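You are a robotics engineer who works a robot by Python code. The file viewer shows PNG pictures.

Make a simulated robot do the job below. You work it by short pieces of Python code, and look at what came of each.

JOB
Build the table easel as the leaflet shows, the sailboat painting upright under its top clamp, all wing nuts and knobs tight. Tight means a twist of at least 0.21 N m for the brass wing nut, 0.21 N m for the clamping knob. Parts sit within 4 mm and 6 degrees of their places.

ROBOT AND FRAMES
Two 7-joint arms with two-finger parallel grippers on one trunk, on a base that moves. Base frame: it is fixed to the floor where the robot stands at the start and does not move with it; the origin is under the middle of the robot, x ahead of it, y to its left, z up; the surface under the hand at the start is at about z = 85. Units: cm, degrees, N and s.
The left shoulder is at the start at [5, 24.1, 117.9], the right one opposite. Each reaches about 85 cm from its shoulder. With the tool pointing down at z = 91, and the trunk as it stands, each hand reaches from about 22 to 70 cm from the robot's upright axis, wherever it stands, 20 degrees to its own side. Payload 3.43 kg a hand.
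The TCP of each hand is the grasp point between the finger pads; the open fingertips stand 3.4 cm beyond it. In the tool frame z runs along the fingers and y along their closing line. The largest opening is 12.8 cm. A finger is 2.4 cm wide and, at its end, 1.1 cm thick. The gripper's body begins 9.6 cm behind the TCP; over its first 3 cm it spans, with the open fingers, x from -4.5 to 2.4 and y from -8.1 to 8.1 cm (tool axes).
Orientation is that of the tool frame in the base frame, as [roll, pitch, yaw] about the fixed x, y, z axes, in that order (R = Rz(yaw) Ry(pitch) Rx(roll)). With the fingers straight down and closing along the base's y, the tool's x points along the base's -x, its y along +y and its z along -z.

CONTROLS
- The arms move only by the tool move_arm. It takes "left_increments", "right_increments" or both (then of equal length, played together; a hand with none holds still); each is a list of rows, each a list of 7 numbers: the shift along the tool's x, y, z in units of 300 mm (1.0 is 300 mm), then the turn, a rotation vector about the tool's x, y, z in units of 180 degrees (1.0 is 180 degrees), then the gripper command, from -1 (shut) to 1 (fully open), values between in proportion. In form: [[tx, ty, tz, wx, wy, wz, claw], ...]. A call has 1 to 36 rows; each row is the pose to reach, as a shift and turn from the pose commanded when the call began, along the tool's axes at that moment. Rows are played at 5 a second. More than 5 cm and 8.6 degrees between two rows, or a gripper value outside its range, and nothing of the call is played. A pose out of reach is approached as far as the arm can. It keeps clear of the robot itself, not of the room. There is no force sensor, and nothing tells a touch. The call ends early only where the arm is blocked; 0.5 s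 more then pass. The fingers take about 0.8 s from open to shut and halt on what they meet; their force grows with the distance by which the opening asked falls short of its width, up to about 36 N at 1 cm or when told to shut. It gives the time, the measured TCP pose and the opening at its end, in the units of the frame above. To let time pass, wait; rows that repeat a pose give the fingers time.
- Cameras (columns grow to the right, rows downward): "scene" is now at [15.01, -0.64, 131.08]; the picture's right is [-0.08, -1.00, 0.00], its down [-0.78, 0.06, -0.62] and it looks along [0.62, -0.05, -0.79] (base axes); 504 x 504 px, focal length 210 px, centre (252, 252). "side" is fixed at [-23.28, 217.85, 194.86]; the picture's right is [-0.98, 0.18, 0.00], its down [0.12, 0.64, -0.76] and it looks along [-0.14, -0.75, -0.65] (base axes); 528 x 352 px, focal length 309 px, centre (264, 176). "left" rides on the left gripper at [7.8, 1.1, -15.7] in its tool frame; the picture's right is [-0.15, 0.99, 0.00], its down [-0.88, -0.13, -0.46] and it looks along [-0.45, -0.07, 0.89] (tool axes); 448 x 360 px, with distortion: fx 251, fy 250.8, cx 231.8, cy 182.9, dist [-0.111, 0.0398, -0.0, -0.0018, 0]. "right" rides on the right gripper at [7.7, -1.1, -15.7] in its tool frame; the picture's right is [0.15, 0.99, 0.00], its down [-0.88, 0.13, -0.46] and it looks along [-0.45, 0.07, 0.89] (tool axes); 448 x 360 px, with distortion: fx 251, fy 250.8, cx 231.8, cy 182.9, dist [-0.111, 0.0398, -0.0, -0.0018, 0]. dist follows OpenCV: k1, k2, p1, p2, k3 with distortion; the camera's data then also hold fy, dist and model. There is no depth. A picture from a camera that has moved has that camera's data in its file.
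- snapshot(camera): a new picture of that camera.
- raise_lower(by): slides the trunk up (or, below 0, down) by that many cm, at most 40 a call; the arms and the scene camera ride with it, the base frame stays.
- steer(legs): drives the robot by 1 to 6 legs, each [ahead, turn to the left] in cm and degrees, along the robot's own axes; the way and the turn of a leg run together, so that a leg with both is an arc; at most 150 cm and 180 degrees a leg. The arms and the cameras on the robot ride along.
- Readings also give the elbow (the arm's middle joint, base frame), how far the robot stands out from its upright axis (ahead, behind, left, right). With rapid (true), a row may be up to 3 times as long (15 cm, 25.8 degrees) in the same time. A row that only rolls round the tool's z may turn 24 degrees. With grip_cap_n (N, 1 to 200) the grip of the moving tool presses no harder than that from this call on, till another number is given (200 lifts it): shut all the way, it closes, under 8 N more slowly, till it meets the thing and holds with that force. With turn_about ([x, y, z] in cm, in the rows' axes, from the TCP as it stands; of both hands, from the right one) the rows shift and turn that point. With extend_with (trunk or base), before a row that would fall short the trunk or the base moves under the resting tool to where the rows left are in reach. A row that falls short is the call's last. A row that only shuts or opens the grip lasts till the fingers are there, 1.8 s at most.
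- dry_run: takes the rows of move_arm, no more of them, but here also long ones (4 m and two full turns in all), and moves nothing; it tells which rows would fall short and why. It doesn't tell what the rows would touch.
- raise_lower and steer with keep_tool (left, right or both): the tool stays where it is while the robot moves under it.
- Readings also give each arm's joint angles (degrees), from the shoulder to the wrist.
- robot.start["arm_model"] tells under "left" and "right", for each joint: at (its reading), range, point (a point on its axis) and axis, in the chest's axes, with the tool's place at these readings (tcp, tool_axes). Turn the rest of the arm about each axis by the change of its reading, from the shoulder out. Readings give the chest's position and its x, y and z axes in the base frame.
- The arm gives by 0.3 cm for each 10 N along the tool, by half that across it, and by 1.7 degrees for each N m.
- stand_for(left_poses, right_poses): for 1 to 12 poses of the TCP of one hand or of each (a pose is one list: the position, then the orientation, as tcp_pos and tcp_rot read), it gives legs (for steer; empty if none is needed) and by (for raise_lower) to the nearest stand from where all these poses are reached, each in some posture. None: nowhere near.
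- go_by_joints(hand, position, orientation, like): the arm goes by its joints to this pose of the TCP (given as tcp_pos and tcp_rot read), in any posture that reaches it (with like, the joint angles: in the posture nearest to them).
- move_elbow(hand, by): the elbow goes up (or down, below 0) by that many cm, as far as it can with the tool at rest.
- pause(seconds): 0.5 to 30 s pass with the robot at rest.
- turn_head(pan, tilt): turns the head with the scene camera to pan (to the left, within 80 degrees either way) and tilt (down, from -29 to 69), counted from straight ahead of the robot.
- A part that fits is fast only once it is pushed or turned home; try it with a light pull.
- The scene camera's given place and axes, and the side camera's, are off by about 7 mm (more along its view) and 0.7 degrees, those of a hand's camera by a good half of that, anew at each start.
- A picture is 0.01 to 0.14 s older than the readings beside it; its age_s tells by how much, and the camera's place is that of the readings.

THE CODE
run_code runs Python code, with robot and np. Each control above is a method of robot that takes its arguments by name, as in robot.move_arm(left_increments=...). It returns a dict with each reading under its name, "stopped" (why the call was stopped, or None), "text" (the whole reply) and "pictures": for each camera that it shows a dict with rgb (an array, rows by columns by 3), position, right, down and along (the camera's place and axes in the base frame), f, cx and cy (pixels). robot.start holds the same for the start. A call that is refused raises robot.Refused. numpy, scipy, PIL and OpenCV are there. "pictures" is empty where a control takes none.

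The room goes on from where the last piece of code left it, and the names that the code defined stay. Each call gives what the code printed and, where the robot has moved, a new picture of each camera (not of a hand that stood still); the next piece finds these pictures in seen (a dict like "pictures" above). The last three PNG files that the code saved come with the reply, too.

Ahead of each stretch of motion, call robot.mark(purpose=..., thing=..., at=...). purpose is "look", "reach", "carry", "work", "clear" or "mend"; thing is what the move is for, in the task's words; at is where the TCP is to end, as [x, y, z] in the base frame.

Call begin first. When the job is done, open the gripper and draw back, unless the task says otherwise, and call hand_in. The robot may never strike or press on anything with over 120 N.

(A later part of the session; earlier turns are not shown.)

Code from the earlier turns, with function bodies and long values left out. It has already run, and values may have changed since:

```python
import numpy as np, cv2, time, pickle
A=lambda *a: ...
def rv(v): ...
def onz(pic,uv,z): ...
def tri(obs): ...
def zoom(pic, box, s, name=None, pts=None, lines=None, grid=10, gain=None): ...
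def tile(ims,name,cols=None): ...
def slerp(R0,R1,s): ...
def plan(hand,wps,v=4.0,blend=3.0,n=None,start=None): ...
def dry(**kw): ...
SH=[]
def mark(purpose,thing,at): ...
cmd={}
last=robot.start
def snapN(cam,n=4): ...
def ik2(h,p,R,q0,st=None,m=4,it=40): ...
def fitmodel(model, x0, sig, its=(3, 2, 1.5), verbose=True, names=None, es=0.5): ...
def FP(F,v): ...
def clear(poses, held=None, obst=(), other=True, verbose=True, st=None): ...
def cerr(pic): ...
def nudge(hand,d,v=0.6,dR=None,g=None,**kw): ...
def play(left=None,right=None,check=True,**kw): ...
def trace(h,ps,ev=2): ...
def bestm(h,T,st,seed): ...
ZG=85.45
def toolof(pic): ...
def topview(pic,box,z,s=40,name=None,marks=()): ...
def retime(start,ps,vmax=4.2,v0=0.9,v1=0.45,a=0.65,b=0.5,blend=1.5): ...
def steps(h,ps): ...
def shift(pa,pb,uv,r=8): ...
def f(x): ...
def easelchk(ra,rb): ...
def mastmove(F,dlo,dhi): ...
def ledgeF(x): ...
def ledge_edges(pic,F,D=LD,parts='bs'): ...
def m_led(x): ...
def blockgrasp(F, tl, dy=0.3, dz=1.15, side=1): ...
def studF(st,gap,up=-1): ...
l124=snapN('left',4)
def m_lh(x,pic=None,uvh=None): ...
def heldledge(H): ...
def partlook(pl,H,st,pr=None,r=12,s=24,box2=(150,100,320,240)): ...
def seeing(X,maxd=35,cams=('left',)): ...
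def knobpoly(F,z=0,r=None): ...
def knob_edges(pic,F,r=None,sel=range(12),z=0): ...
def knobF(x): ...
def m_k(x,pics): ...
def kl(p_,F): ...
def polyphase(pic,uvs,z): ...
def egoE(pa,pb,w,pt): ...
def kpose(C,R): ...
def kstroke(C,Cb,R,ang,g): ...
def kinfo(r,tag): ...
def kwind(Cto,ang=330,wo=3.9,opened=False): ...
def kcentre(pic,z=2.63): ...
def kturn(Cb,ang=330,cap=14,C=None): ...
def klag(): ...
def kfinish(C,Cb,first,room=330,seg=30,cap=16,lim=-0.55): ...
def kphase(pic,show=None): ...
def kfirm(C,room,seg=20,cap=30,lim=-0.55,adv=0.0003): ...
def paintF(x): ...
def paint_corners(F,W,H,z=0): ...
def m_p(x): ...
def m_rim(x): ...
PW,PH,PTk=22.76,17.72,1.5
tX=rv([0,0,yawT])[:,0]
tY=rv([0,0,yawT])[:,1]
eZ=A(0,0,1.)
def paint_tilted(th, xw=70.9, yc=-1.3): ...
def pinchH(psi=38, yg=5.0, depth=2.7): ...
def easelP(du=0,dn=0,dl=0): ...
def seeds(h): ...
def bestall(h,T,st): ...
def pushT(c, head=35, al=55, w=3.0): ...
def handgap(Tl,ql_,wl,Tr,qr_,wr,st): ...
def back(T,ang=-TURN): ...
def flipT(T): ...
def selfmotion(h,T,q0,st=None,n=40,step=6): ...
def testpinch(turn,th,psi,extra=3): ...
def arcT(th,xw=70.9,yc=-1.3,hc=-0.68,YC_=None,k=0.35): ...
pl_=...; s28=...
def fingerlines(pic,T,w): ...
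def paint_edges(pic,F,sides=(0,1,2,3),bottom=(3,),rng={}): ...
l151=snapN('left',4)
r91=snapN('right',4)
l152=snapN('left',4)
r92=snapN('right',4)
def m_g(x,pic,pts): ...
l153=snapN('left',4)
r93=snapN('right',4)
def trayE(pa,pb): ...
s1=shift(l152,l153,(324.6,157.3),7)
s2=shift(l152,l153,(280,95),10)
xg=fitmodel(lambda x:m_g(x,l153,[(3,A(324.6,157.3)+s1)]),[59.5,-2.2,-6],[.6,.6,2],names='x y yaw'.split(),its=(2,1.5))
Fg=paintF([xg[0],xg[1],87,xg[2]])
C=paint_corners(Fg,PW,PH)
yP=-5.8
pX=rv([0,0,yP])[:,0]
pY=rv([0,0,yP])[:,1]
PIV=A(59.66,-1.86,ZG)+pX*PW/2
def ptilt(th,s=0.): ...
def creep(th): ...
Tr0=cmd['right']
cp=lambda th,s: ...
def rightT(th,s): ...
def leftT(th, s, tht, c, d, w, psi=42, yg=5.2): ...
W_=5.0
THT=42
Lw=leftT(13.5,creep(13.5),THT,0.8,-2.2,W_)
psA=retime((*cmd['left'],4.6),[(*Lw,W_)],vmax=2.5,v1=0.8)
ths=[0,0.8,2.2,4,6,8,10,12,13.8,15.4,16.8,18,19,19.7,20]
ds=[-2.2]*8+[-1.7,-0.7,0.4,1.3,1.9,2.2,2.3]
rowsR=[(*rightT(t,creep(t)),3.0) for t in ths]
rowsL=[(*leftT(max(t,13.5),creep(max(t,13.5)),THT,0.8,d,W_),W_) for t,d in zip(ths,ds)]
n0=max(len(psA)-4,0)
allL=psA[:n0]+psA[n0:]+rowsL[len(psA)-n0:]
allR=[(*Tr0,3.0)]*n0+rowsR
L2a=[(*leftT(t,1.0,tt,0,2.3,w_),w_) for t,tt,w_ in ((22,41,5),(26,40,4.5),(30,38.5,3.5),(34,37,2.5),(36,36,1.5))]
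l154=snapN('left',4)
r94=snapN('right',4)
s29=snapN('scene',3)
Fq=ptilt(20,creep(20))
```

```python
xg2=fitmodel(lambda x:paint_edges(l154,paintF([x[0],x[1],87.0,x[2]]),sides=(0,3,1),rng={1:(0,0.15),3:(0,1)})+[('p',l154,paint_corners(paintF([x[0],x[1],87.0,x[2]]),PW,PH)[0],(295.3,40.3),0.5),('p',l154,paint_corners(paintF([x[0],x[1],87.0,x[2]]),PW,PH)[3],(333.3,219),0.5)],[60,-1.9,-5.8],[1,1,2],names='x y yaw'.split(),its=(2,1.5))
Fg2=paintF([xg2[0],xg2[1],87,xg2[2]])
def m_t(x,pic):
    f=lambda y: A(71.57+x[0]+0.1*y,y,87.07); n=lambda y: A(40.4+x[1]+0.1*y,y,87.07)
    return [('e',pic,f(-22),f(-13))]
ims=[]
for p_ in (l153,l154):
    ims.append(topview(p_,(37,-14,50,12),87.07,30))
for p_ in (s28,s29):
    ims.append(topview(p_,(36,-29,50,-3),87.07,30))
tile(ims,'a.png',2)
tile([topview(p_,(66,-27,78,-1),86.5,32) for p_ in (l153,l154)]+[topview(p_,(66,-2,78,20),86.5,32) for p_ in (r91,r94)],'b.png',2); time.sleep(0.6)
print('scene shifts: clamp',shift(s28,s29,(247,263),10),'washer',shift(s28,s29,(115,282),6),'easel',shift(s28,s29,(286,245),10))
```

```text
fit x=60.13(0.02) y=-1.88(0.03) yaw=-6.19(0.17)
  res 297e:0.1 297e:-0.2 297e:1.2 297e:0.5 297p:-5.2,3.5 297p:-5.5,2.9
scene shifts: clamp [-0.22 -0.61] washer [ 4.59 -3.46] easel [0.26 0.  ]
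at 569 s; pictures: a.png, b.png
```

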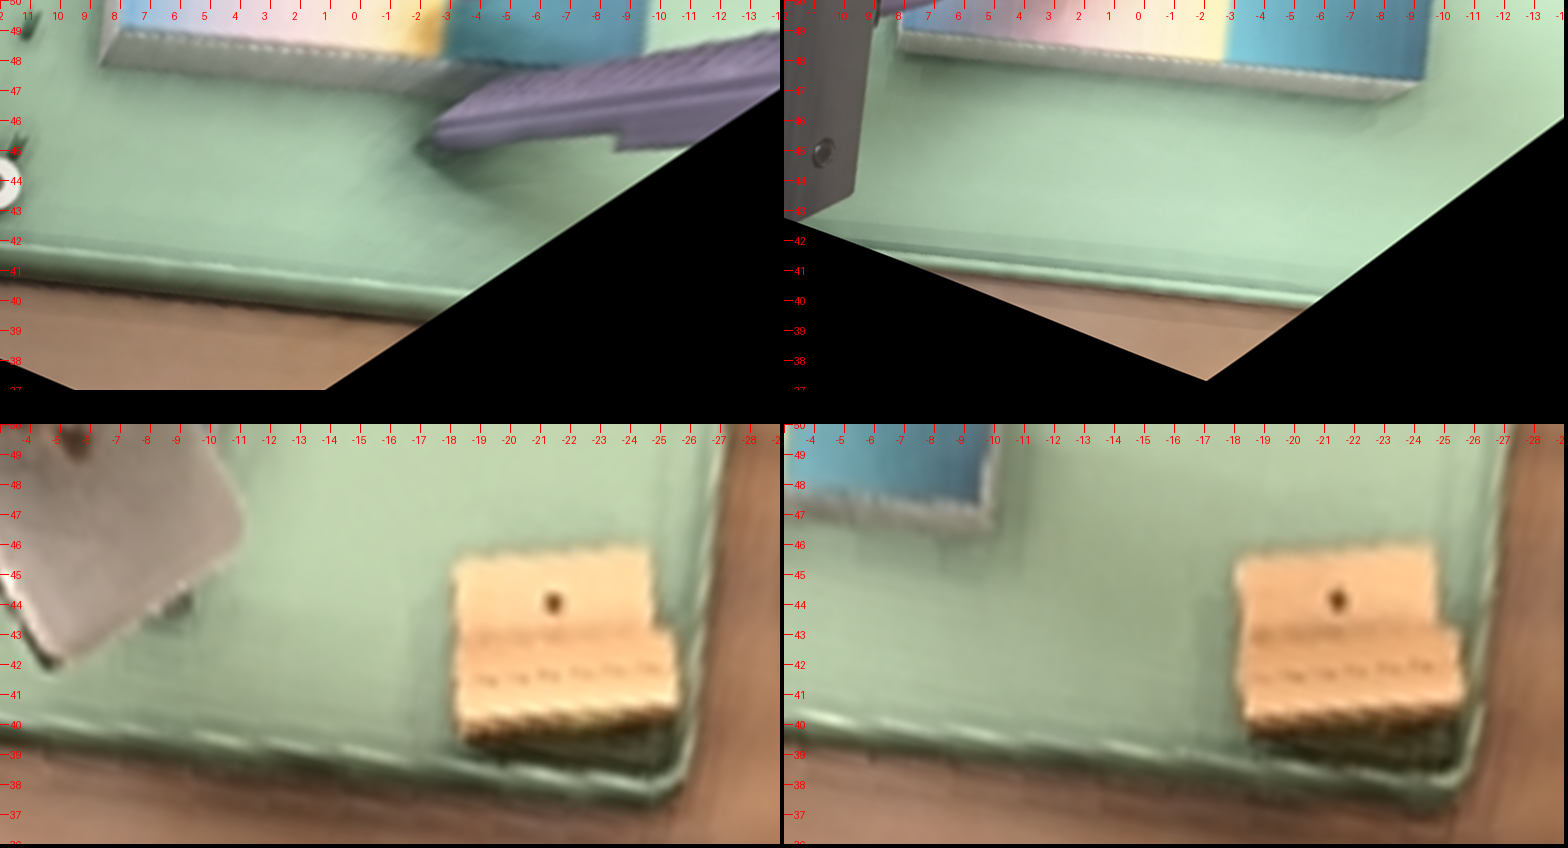

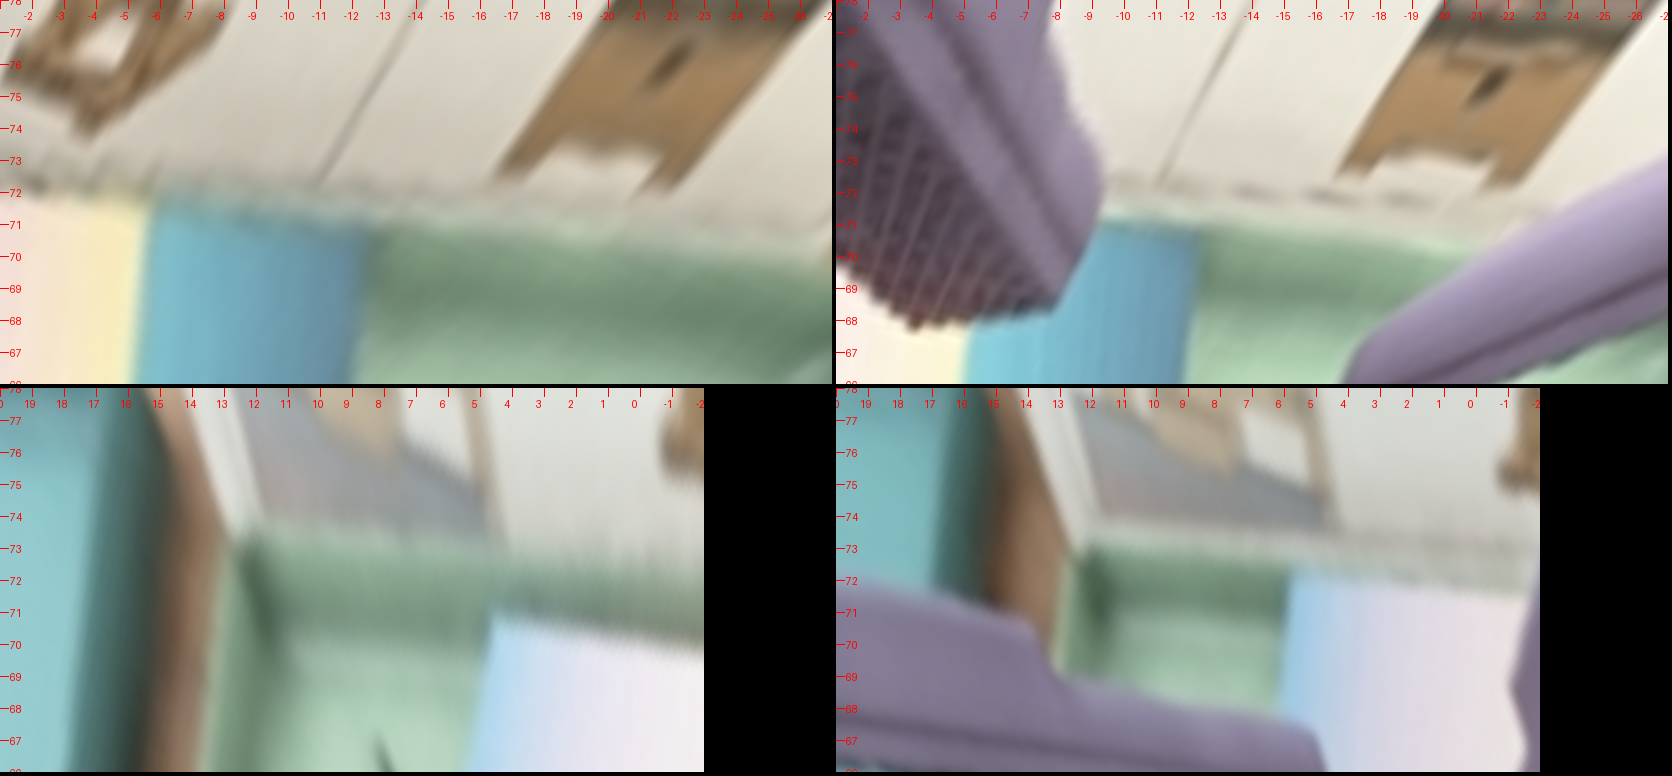

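```python
tile([zoom(p_,(285,15,345,75),14,grid=5) for p_ in (l152,l153)],'a.png',2); time.sleep(0.3)
tile([zoom(p_,(175,130,245,200),9,grid=5) for p_ in (r91,r92,r93)],'b.png',3); time.sleep(0.3)
tile([zoom(l154,(170,20,260,110),10,grid=5),zoom(r94,(215,55,305,145),10,grid=5)],'c.png',2); time.sleep(0.6)
```

```text
at 569 s; pictures: a.png, b.png, c.png
```

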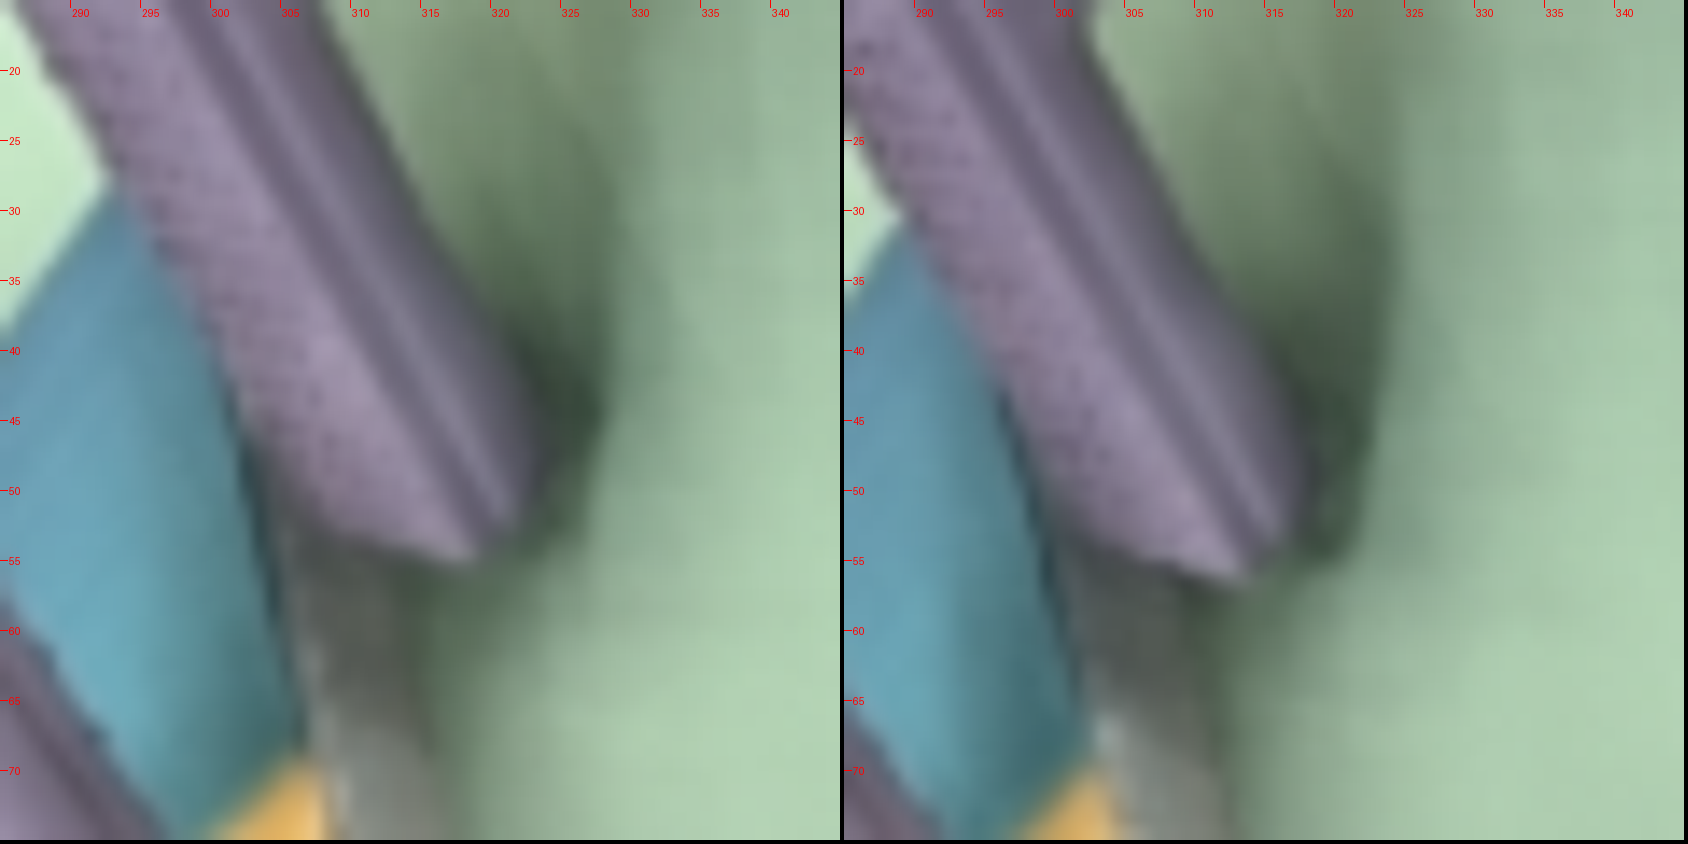

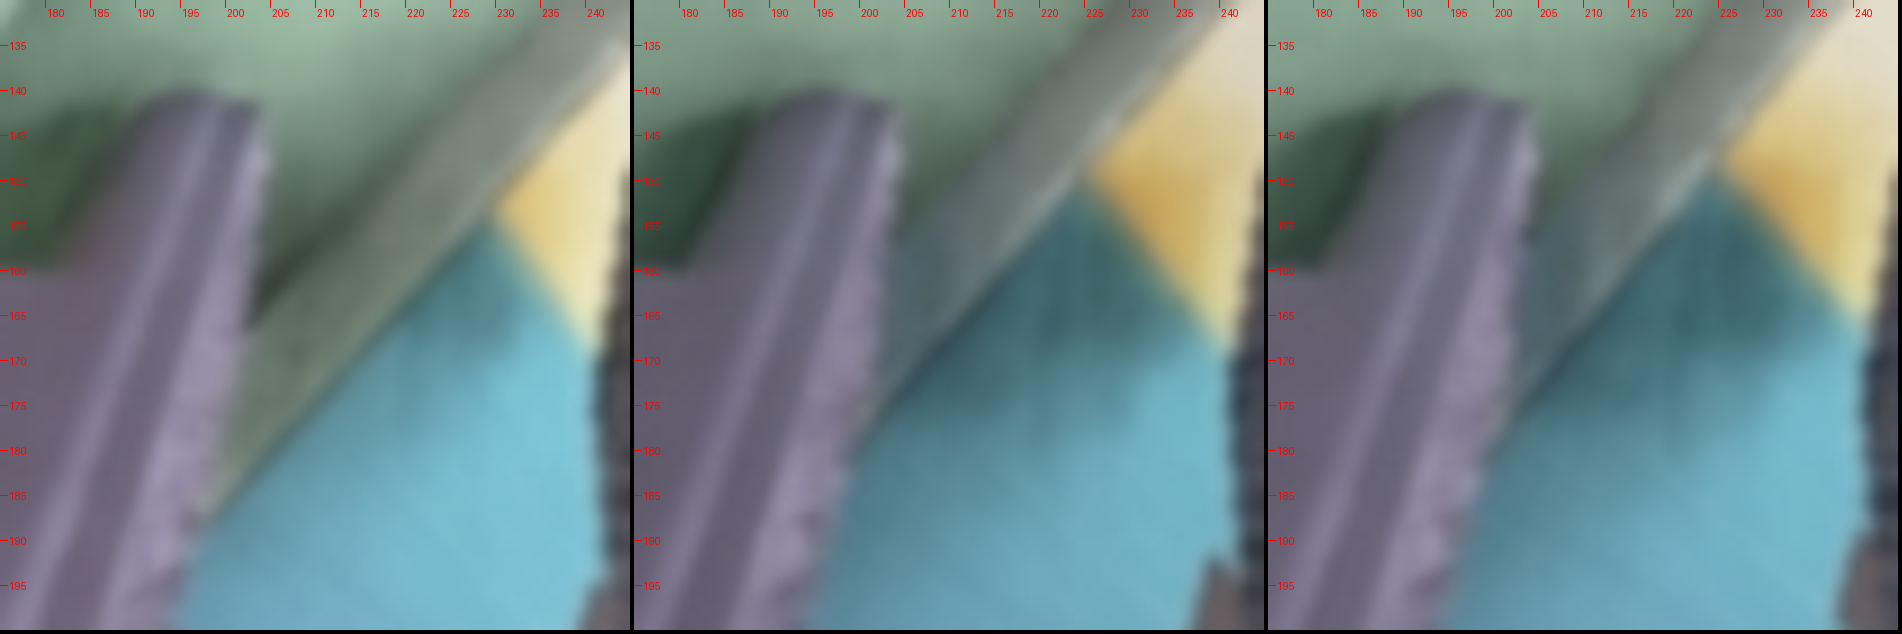

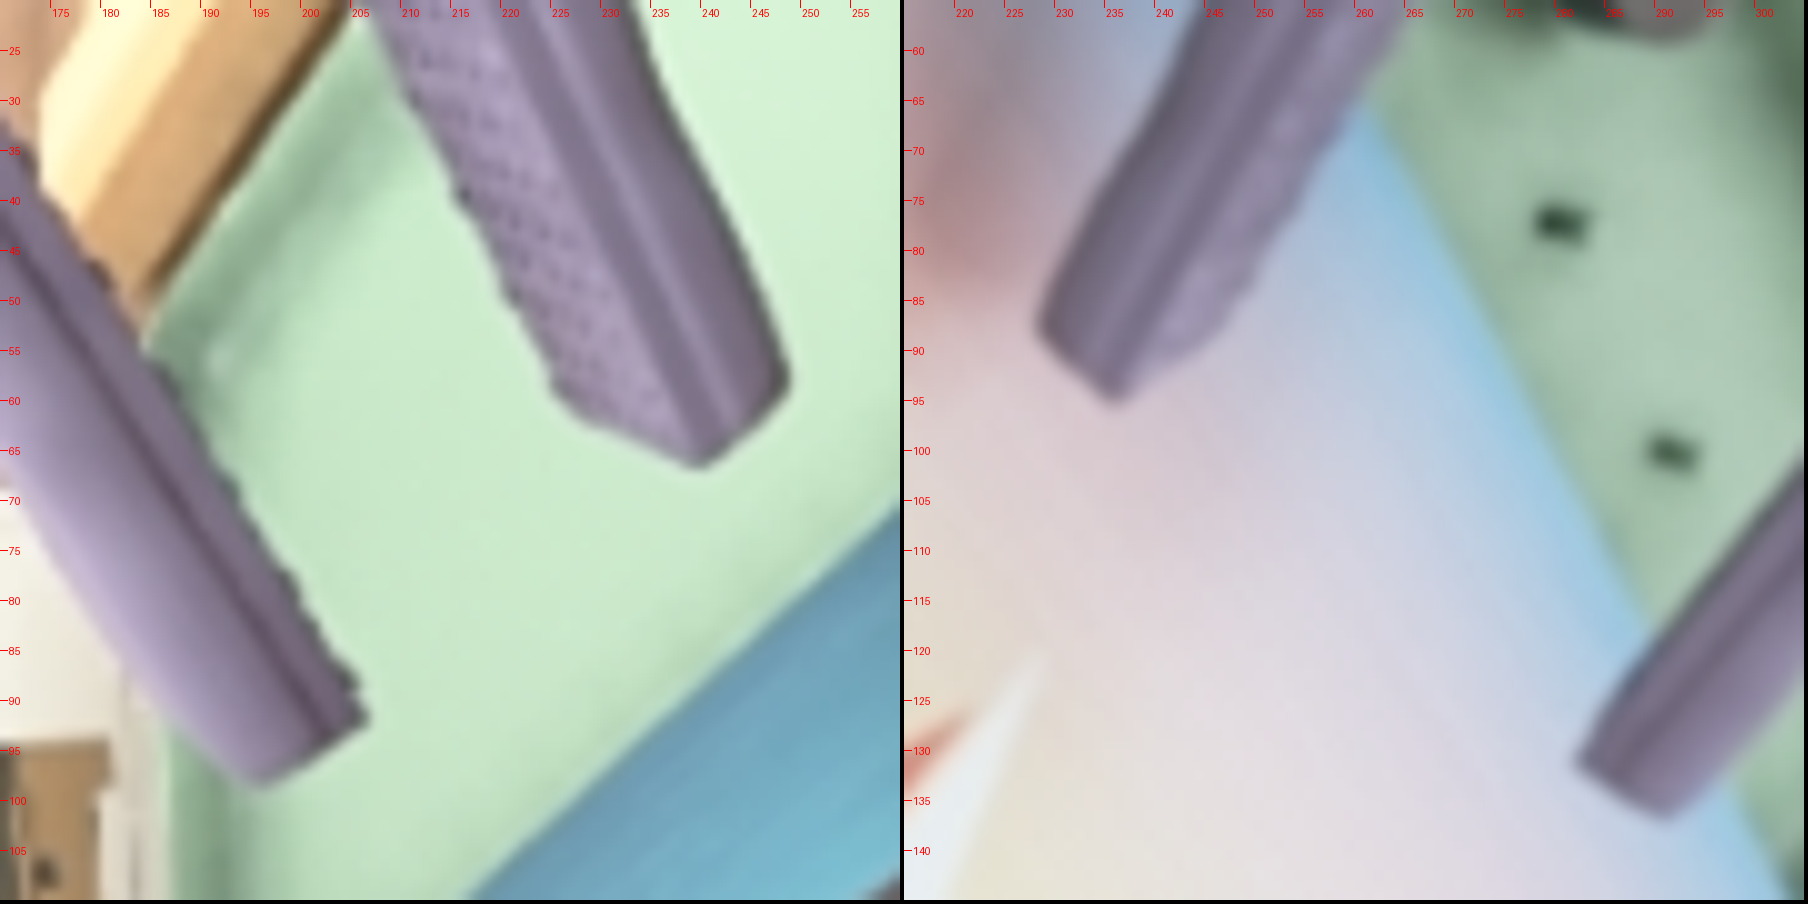

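```python
print(cerr(r94))
def creep(th):
    h=PW*np.sin(np.radians(th)); return 0.25+np.interp(h,[0,1.5,4,8],[0,0.55,1.1,1.6])
Lw=leftT(12,creep(12),THT,0.8,-2.2,W_)
psA=retime((*cmd['left'],W_),[(*Lw,W_)],vmax=2.0,v1=0.8)
Rr=Tr0[1]; pr0=Tr0[0]-A(0,0,0.12)
psB=retime((*cmd['right'],3.0),[(pr0-1.2*pX+A(0,0,2.6),Rr,3.0),(pr0-1.0*pX,Rr,3.0),(pr0-0.1*pX,Rr,3.0)],vmax=1.8,v1=0.35,blend=0.4)
w=clear({'left':psA,'right':psB},None,[]); print(dry(left=psA+[psA[-1]]*(len(psB)-len(psA)),right=psB))
mark('mend','sailboat painting',pr0); play(left=psA,right=psB,check=False)
l155=snapN('left',4); r95=snapN('right',4); print(cerr(r95))
Tr0=(pr0,Rr)
rows=[(*rightT(0,0.1),3.0),(*rightT(0,0.25),3.0)]+[(*rightT(t,creep(t)),3.0) for t in (0.6,1.3,2.1,2.9,3.6,4.0)]
mark('work','sailboat painting',rows[-1][0]); play(right=rows,check=False)
l156=snapN('left',4); r96=snapN('right',4); print(cerr(r96))
tile([zoom(p_,(200,0,420,240),4,grid=10) for p_ in (l155,l156)],'a.png',2); time.sleep(0.6)
```

```text
(array([ 0.05, -0.03,  0.03]), array([-0.13,  0.27,  0.13]))
rows 8 ik {'left': 0.02, 'right': 0.02} closest [((-0.1, 6), ('right', 'finger', 'table')), ((4.5, 1), ('left', 'finger', 'table')), ((5.0, 0), ('Lfinger', 'Rfinger')), ((7.6, 7), ('left', 'body', 'table')), ((8.2, 6), ('right', 'body', 'table')), ((12.7, 7), ('Lfinger', 'Rbody'))]
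   left q end [  94.   88. -116.  111.  145.  -24.   48.] min [  94.   80. -117.  109.  143.  -24.   48.] max [  94.   88. -116.  111.  145.  -19.   53.]
   right q end [  78.    3.  -95.   93. -133.   63.  -33.] min [  78.    3.  -95.   92. -134.   63.  -38.] max [  85.    3.  -89.   96. -124.   67.  -31.]
every row is in reach
t 571.6 stopped None base [-2.72, -14.37, -7.2] chest z 117.94
  left [48.4   8.72 94.4 ] [-123.7, -26.4, -129.3] w 5.01 q [92.0, 87.6, -114.7, 111.2, 144.6, -22.8, 47.4] err(tool) [0.03 0.2  0.07] [ 0.22 -0.32  0.02]
  right [46.51 -4.96 89.8 ] [142.9, -0.4, 125.2] w 3.04 q [77.8, 3.0, -94.2, 92.2, -132.4, 62.1, -33.3] err(tool) [ 0.07  0.16 -0.09] [-0.1   0.44  0.08]
shots [('left', 300)]
shots [('right', 301)]
(array([-0.08,  0.12,  0.01]), array([-0.07,  0.47,  0.09]))
t 573.5 stopped None base [-2.72, -14.38, -7.2] chest z 117.94
  right [47.63 -5.06 91.29] [142.9, -0.4, 125.2] w 3.03 q [79.5, 3.0, -92.9, 91.1, -130.0, 62.4, -35.2] err(tool) [-0.04  0.23  0.08] [-0.1   0.44  0.08]
shots [('left', 302)]
shots [('right', 303)]
(array([0.  , 0.09, 0.1 ]), array([-0.11,  0.26,  0.1 ]))
at 574 s; pictures: scene, right, left, side, a.png
```

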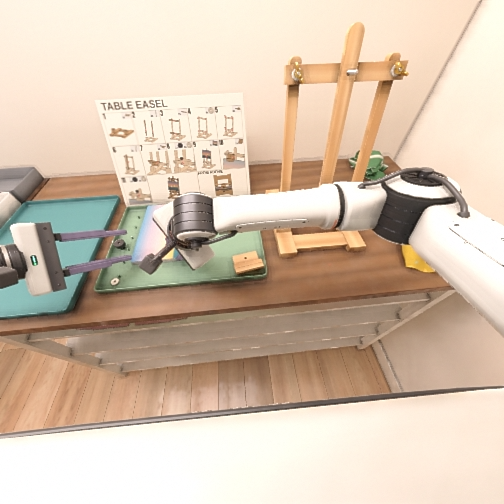

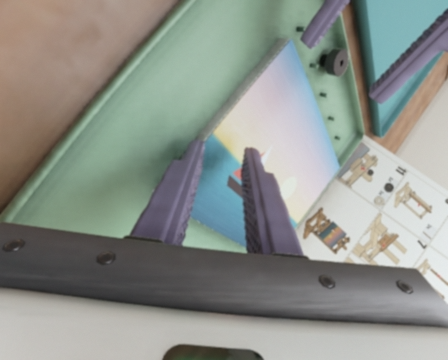

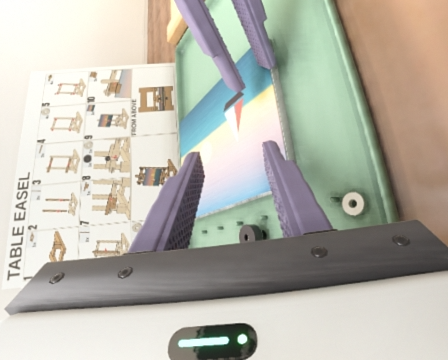

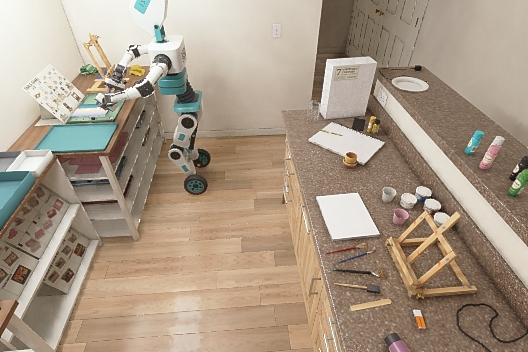

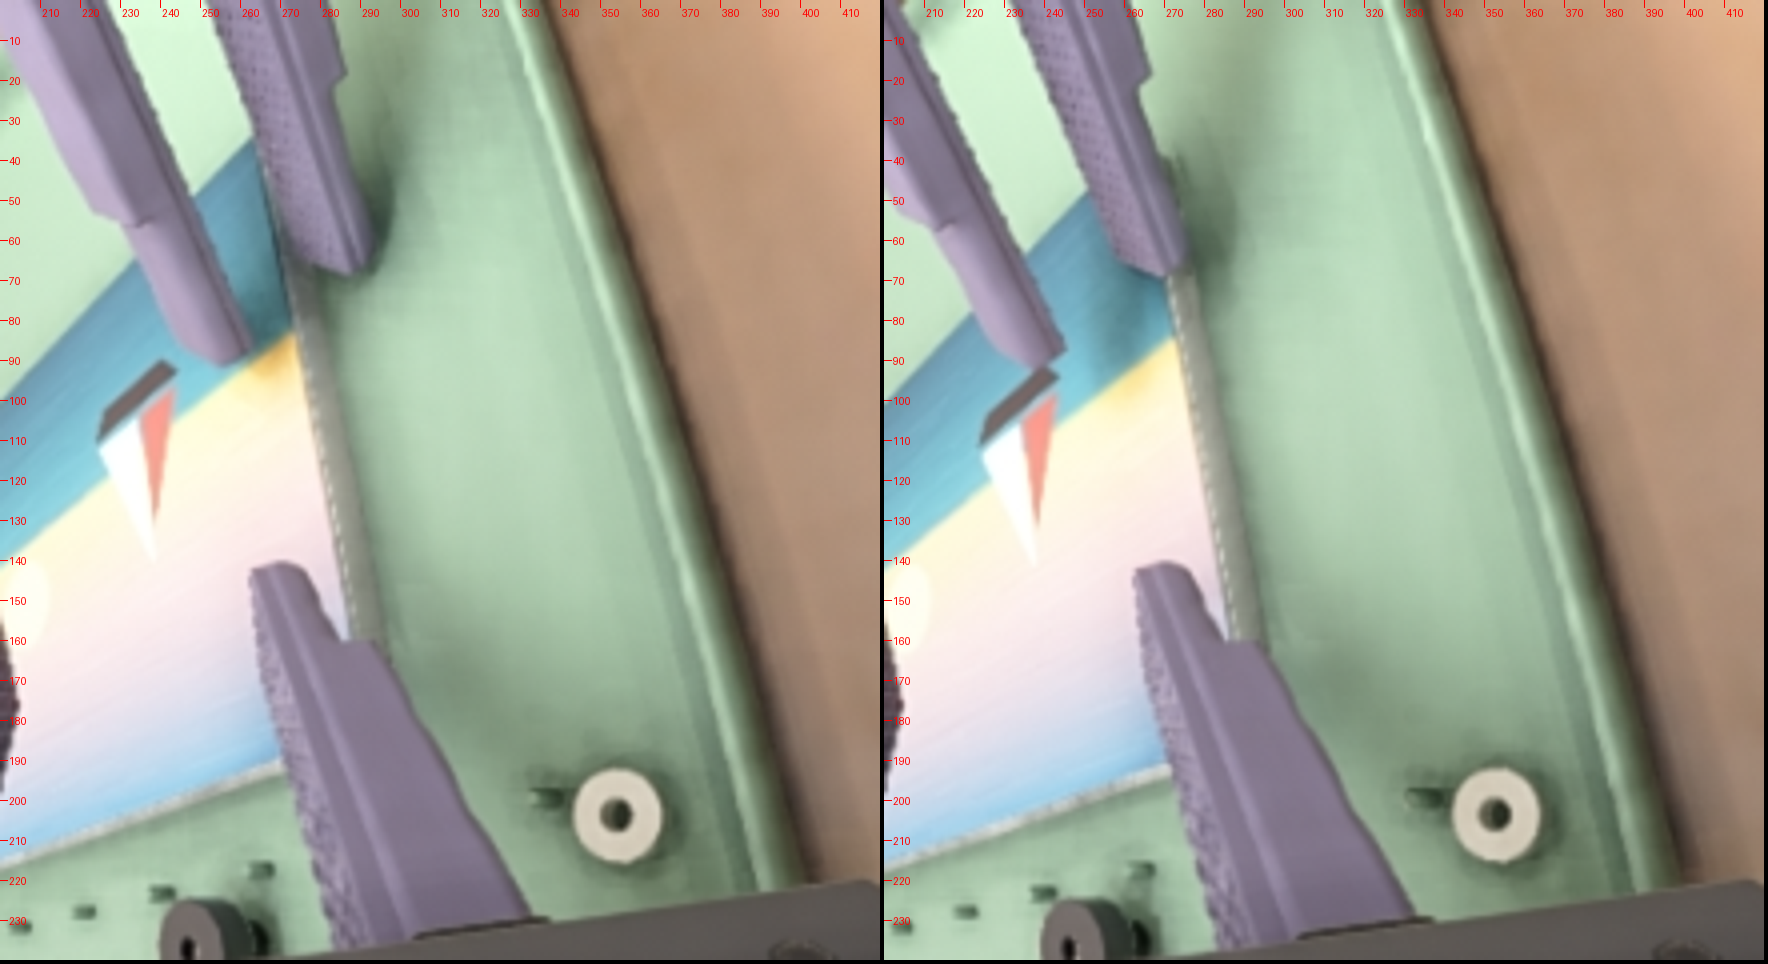

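```python
for nm,uv,z,r_ in (('washer',(354,204),85.9,13),('knob',(250,232),87.6,8),('pin',(265,218),85.8,6),('pin2',(221,228),85.8,6),('boat',(236,105),87,13),('horizon',(273,84),87,7),('leaflet',(110,130),None,14),('leaflet2',(158,98),None,12),('foot',(175,30),None,12)):
    s_=shift(l155,l156,uv,r_); print(nm,s_,None if z is None else onz(l155,A(uv)+s_,z)-onz(l155,uv,z))
print('tip',tri([(l155,(287.5,68.8)),(r95,(203.7,141.5))]),tri([(l156,(271,69.2)),(r96,(203.7,141.5))]))
print(FP(toolof(r95),(1.2,-1.5,3.4)),FP(toolof(r96),(1.2,-1.5,3.4)))
print('leaflet foot',onz(l124,(336,20),85.2),onz(l124,(347,130),85.2),onz(SH[104],(320,195.5),85.2),onz(SH[104],(440,175),85.2))
```

```text
washer [-1.37 -0.17] [ 0.1  -0.05  0.  ]
knob [-0.69 -0.04] [ 0.11 -0.03  0.  ]
pin [-0.65 -0.06] [ 0.1  -0.03  0.  ]
pin2 [-0.61 -0.11] [ 0.14 -0.05  0.  ]
boat [-0.54  1.37] [0.15 0.1  0.  ]
horizon [-1.58 -4.94] [ 0.01 -0.69  0.  ]
leaflet [-0.11 -0.02] None
leaflet2 [-0.08 -0.06] None
foot [-0.01 -0.1 ] None
tip (array([46.54, -3.61, 85.94]), [1.5, 1.9]) (array([47.56, -3.72, 87.49]), [0.6, 0.8])
[46.4  -3.45 86.03] [47.42 -3.58 87.7 ]
leaflet foot [73.54 -5.32 85.2 ] [ 72.75 -15.9   85.2 ] [ 72.3 -19.1  85.2] [73.06 -7.94 85.2 ]
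at 574 s; pictures: none, as the robot has not moved
```

```python
PIV=A(59.66,-1.86,ZG)+pX*PW/2
def padT(c,lam=18,beta=20,w=7.0):
    # right tool: the near finger's pad tip edge lies in the painting's side face, its middle at c
    R=np.column_stack([pY,pX,-eZ]); R=rv(pX*lam)@R; R=R@rv([-beta,0,0]) if (R@rv([-beta,0,0]))[:,2]@pX>0 else R@rv([beta,0,0])
    return A(c)-R@A(0,-w/2,3.4),R
qr=A(last['right_joint angles'])
for lam,beta in ((10,20),(18,20),(25,20),(18,28)):
    out=[]
    for th in (0,20):
        T=padT(FP(ptilt(th,0),(-PW/2,-4.7,-0.72)),lam,beta); out.append(bestm('right',T,None,qr))
    T=padT(FP(ptilt(0,0),(-PW/2,-4.7,-0.72)),lam,beta)
    print(lam,beta,T[1][:,2].round(2),[round(FP(T,v)[2]-ZG,2) for v in ((1.2,-3.5,3.4),(-1.2,-3.5,3.4),(1.2,-4.6,3.4),(1.2,3.5,3.4))],out)
    T2=padT(FP(ptilt(18,1),(-PW/2,-4.7,-0.72)),lam,beta); Lf=leftT(18,1,THT,0.8,2.3,W_)
    print('   ',handgap(Lf,ik2('left',*Lf,A(last['left_joint angles']))[0],5,T2,out[1][1],7,None) if out[1] else None, dry(right=[(*T,7),(*T2,7)])[:80])
```

```text
10 20 [ 0.36  0.13 -0.93] [np.float64(0.99), np.float64(0.57), np.float64(0.62), np.float64(3.35)] [(15, array([  77.,   -7.,  -84.,   71., -122.,   79.,  -10.]), array([ 30., -37., 111.])), (15, array([  88.,   -8.,  -83.,   69., -112.,   82.,  -12.]), array([ 30., -37., 117.]))]
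    [(np.float64(6.9), 'finger', 'finger'), (np.float64(7.2), 'finger', 'finger'), (np.float64(7.5), 'finger', 'finger')] every row is in reach
18 20 [ 0.37  0.25 -0.89] [np.float64(1.15), np.float64(0.41), np.float64(0.79), np.float64(3.43)] [(22, array([  74.,   -1.,  -83.,   79., -123.,   73.,   -8.]), array([ 29., -41., 110.])), (22, array([  87.,   -1.,  -84.,   77., -110.,   74.,   -9.]), array([ 30., -41., 116.]))]
    [(np.float64(7.0), 'finger', 'finger'), (np.float64(7.6), 'finger', 'finger'), (np.float64(7.6), 'finger', 'finger')] every row is in reach
25 20 [ 0.38  0.36 -0.85] [np.float64(1.29), np.float64(0.27), np.float64(0.95), np.float64(3.46)] [(23, array([  72.,    5.,  -81.,   84., -124.,   67.,   -7.]), array([ 29., -43., 108.])), (23, array([  79.,    4.,  -77.,   83., -116.,   73.,   -9.]), array([ 30., -43., 113.]))]
    [(np.float64(7.0), 'finger', 'finger'), (np.float64(7.7), 'finger', 'finger'), (np.float64(8.0), 'finger', 'finger')] every row is in reach
18 28 [ 0.49  0.22 -0.84] [np.float64(1.15), np.float64(0.41), np.float64(0.66), np.float64(4.28)] [(23, array([  73.,    0.,  -85.,   86., -134.,   74.,    1.]), array([ 29., -41., 109.])), (23, array([  85.,    0.,  -84.,   85., -122.,   76.,    0.]), array([ 30., -41., 115.]))]
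    [(np.float64(6.9), 'finger', 'finger'), (np.float64(7.6), 'finger', 'finger'), (np.float64(7.9), 'finger', 'finger')] every row is in reach
at 574 s; pictures: scene, side
```

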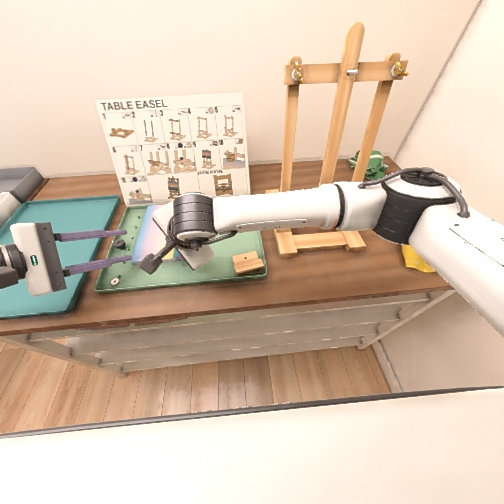

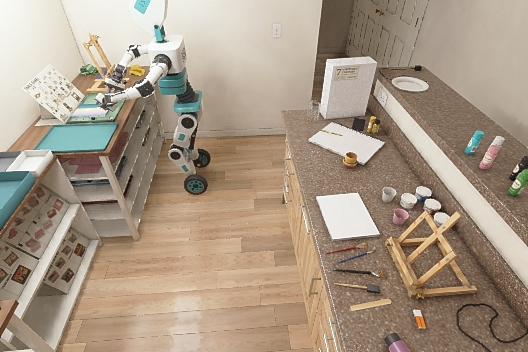

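```python
PIV=A(59.68,-1.88,ZG)+pX*PW/2
WR=8.5; c0_=FP(ptilt(0,0),(-PW/2,-4.4,-0.72)); Tc=padT(c0_,12,16,WR)
p,R=cmd['right']; cnow=FP((p,R),(0,-1.5,3.4)); print(cnow,c0_)
def viaC(c,R,w): return c-R@A(0,-w/2,3.4),R,w
W=[viaC(cnow+(c0_-1.3*pX+A(0,0,1.6)-cnow)*s+A(0,0,0.8*np.sin(np.pi*s)),slerp(R,Tc[1],s),3+(WR-3)*s) for s in np.linspace(0.15,1,6)]+[viaC(c0_-0.8*pX,Tc[1],WR)]
ps=retime((p,R,3.0),W,vmax=3.2,v1=0.5,blend=0.6); print(len(ps),steps('right',ps))
print('lowest over the painting',min(FP(P_[:2],(x_,s_*(P_[2]/2+y_),3.4))[2] for P_ in ps for x_ in(-1.2,1.2) for s_ in(-1,1) for y_ in(0,1.1) if (FP(P_[:2],(x_,s_*(P_[2]/2+y_),3.4))-c0_)@pX>-0.3))
w=clear({'right':ps},None,[])
mark('mend','sailboat painting',ps[-1][0]); play(right=ps)
l157=snapN('left',4); r97=snapN('right',4); print(cerr(r97))
tile([zoom(l157,(200,0,360,130),6,grid=10,lines=fingerlines(l157,toolof(r97),WR)),zoom(r97,(130,60,290,190),6,grid=10,lines=pl_(r97,ptilt(0)))],'a.png',2); time.sleep(0.6)
```

```text
[48.11 -4.67 87.6 ] [47.91 -5.11 86.23]
12 (np.float64(0.75634727904878), np.float64(5.769442857258632))
lowest over the painting 87.01994772340443
rows 12 ik {'right': 0.02} closest [((0.5, 11), ('right', 'finger', 'table')), ((8.4, 0), ('Lfinger', 'Rfinger')), ((10.0, 0), ('right', 'body', 'table')), ((12.0, 11), ('Lfinger', 'Rcam')), ((12.8, 11), ('Lfinger', 'Rbody')), ((13.0, 5), ('Lcam', 'Rcam'))]
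   right q end [  78.   -7.  -83.   68. -116.   77.  -14.] min [  78.   -7.  -93.   68. -130.   64.  -34.] max [  80.    3.  -83.   91. -116.   79.  -13.]
t 576.3 stopped None base [-2.72, -14.38, -7.2] chest z 117.94
  right [50.24 -6.13 90.8 ] [164.2, -12.3, 84.2] w 8.53 q [78.1, -7.3, -83.4, 67.6, -115.9, 76.7, -14.7] err(tool) [ 0.19  0.12 -0.17] [0.2  0.29 0.08]
shots [('left', 304)]
shots [('right', 305)]
(array([-0.1 ,  0.1 ,  0.05]), array([0.27, 0.23, 0.07]))
at 576 s; pictures: scene, right, side, a.png
```

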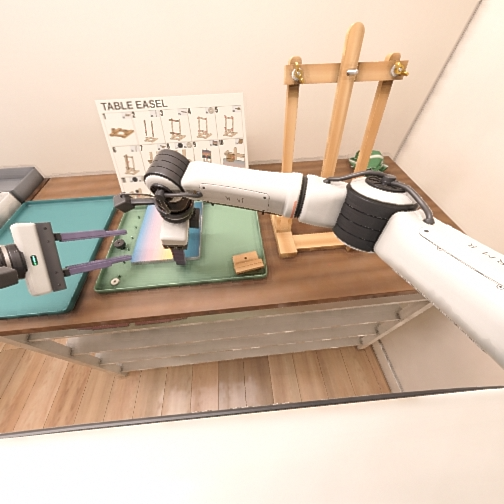

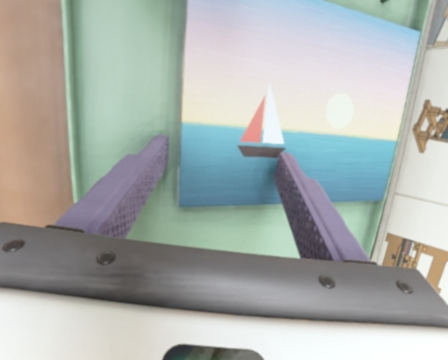

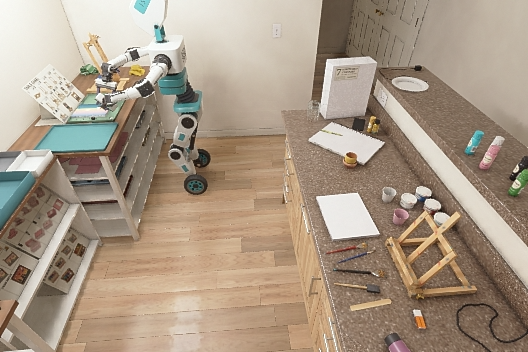

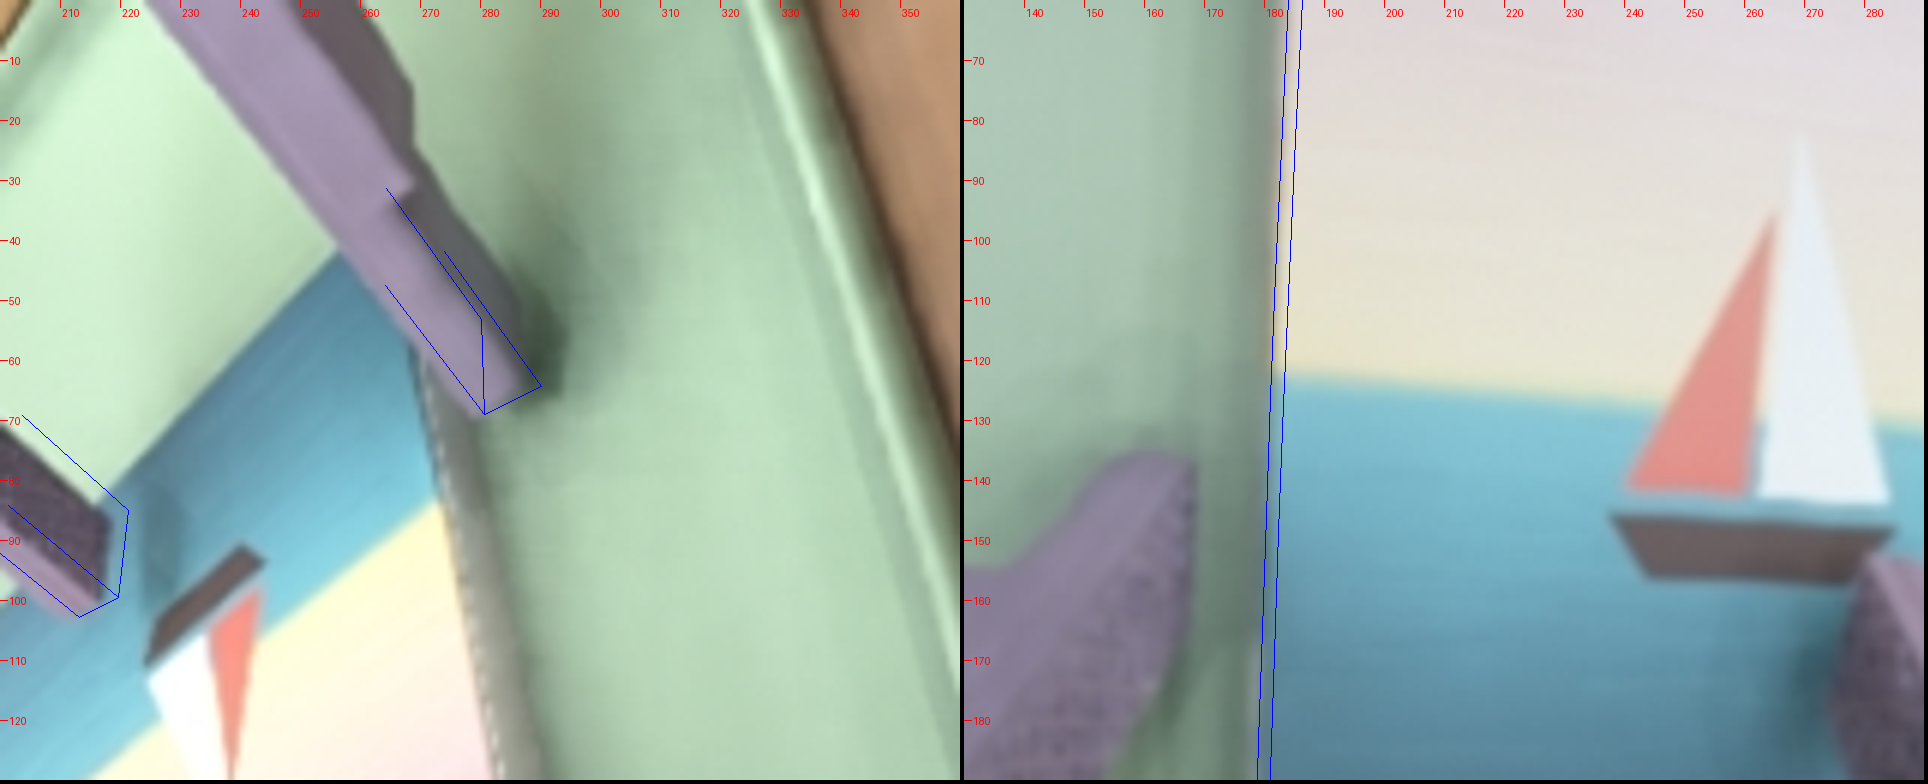

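```python
p,R=cmd['right']; mark('work','sailboat painting',p+1.45*pX)
play(right=plan('right',[(p+0.4*pX-A(0,0,0.15),R,WR),(p+1.45*pX-A(0,0,0.15),R,WR)],v=0.4,blend=0.1),check=False)
l158=snapN('left',4); r98=snapN('right',4); print(cerr(r98))
def traymove(pa,pb,off=A(0,0.)):
    out=[]
    for nm,uv,z,r_ in (('washer',(353,204),85.9,13),('knob',(249,232),87.6,8),('boat',(236,105),87,13),('leaflet',(110,130),None,14),('leaflet2',(158,98),None,12)):
        s_=shift(pa,pb,uv,r_); print(' ',nm,s_,None if z is None else onz(pa,A(uv)+s_,z)-onz(pa,uv,z))
traymove(l157,l158)
for nm,uv,z in (('boat',(262,130),87),('dresser',(30,100),85.05),('leaflet',(430,120),87)): s_=shift(r97,r98,uv,14); print(nm,s_,onz(r97,uv,z)-onz(r97,A(uv)+s_,z))
tile([zoom(l158,(200,0,360,130),6,grid=10),zoom(r98,(130,100,220,190),9,grid=10)],'a.png',2); time.sleep(0.6)
```

```text
t 577.9 stopped None base [-2.72, -14.38, -7.2] chest z 117.94
  right [51.66 -6.23 90.63] [164.5, -12.4, 84.3] w 8.58 q [78.3, -8.6, -82.9, 62.8, -114.8, 75.6, -18.1] err(tool) [ 0.22  0.09 -0.15] [0.52 0.41 0.01]
shots [('left', 306)]
shots [('right', 307)]
(array([-0.01,  0.33,  0.14]), array([0.48, 0.41, 0.05]))
  washer [-2.46  0.64] [ 0.21 -0.02  0.  ]
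  knob [-1.2   0.42] [ 0.21 -0.    0.  ]
  boat [-2.    2.62] [0.46 0.07 0.  ]
  leaflet [0.16 0.21] None
  leaflet2 [0.13 0.14] None
boat [-9.5  -1.22] [ 0.85 -0.13  0.  ]
dresser [-60.05 -17.48] [ 3.23 -1.16  0.  ]
leaflet [-6.37 -0.55] [ 1.08 -0.06  0.  ]
at 578 s; pictures: scene, right, side, a.png
```

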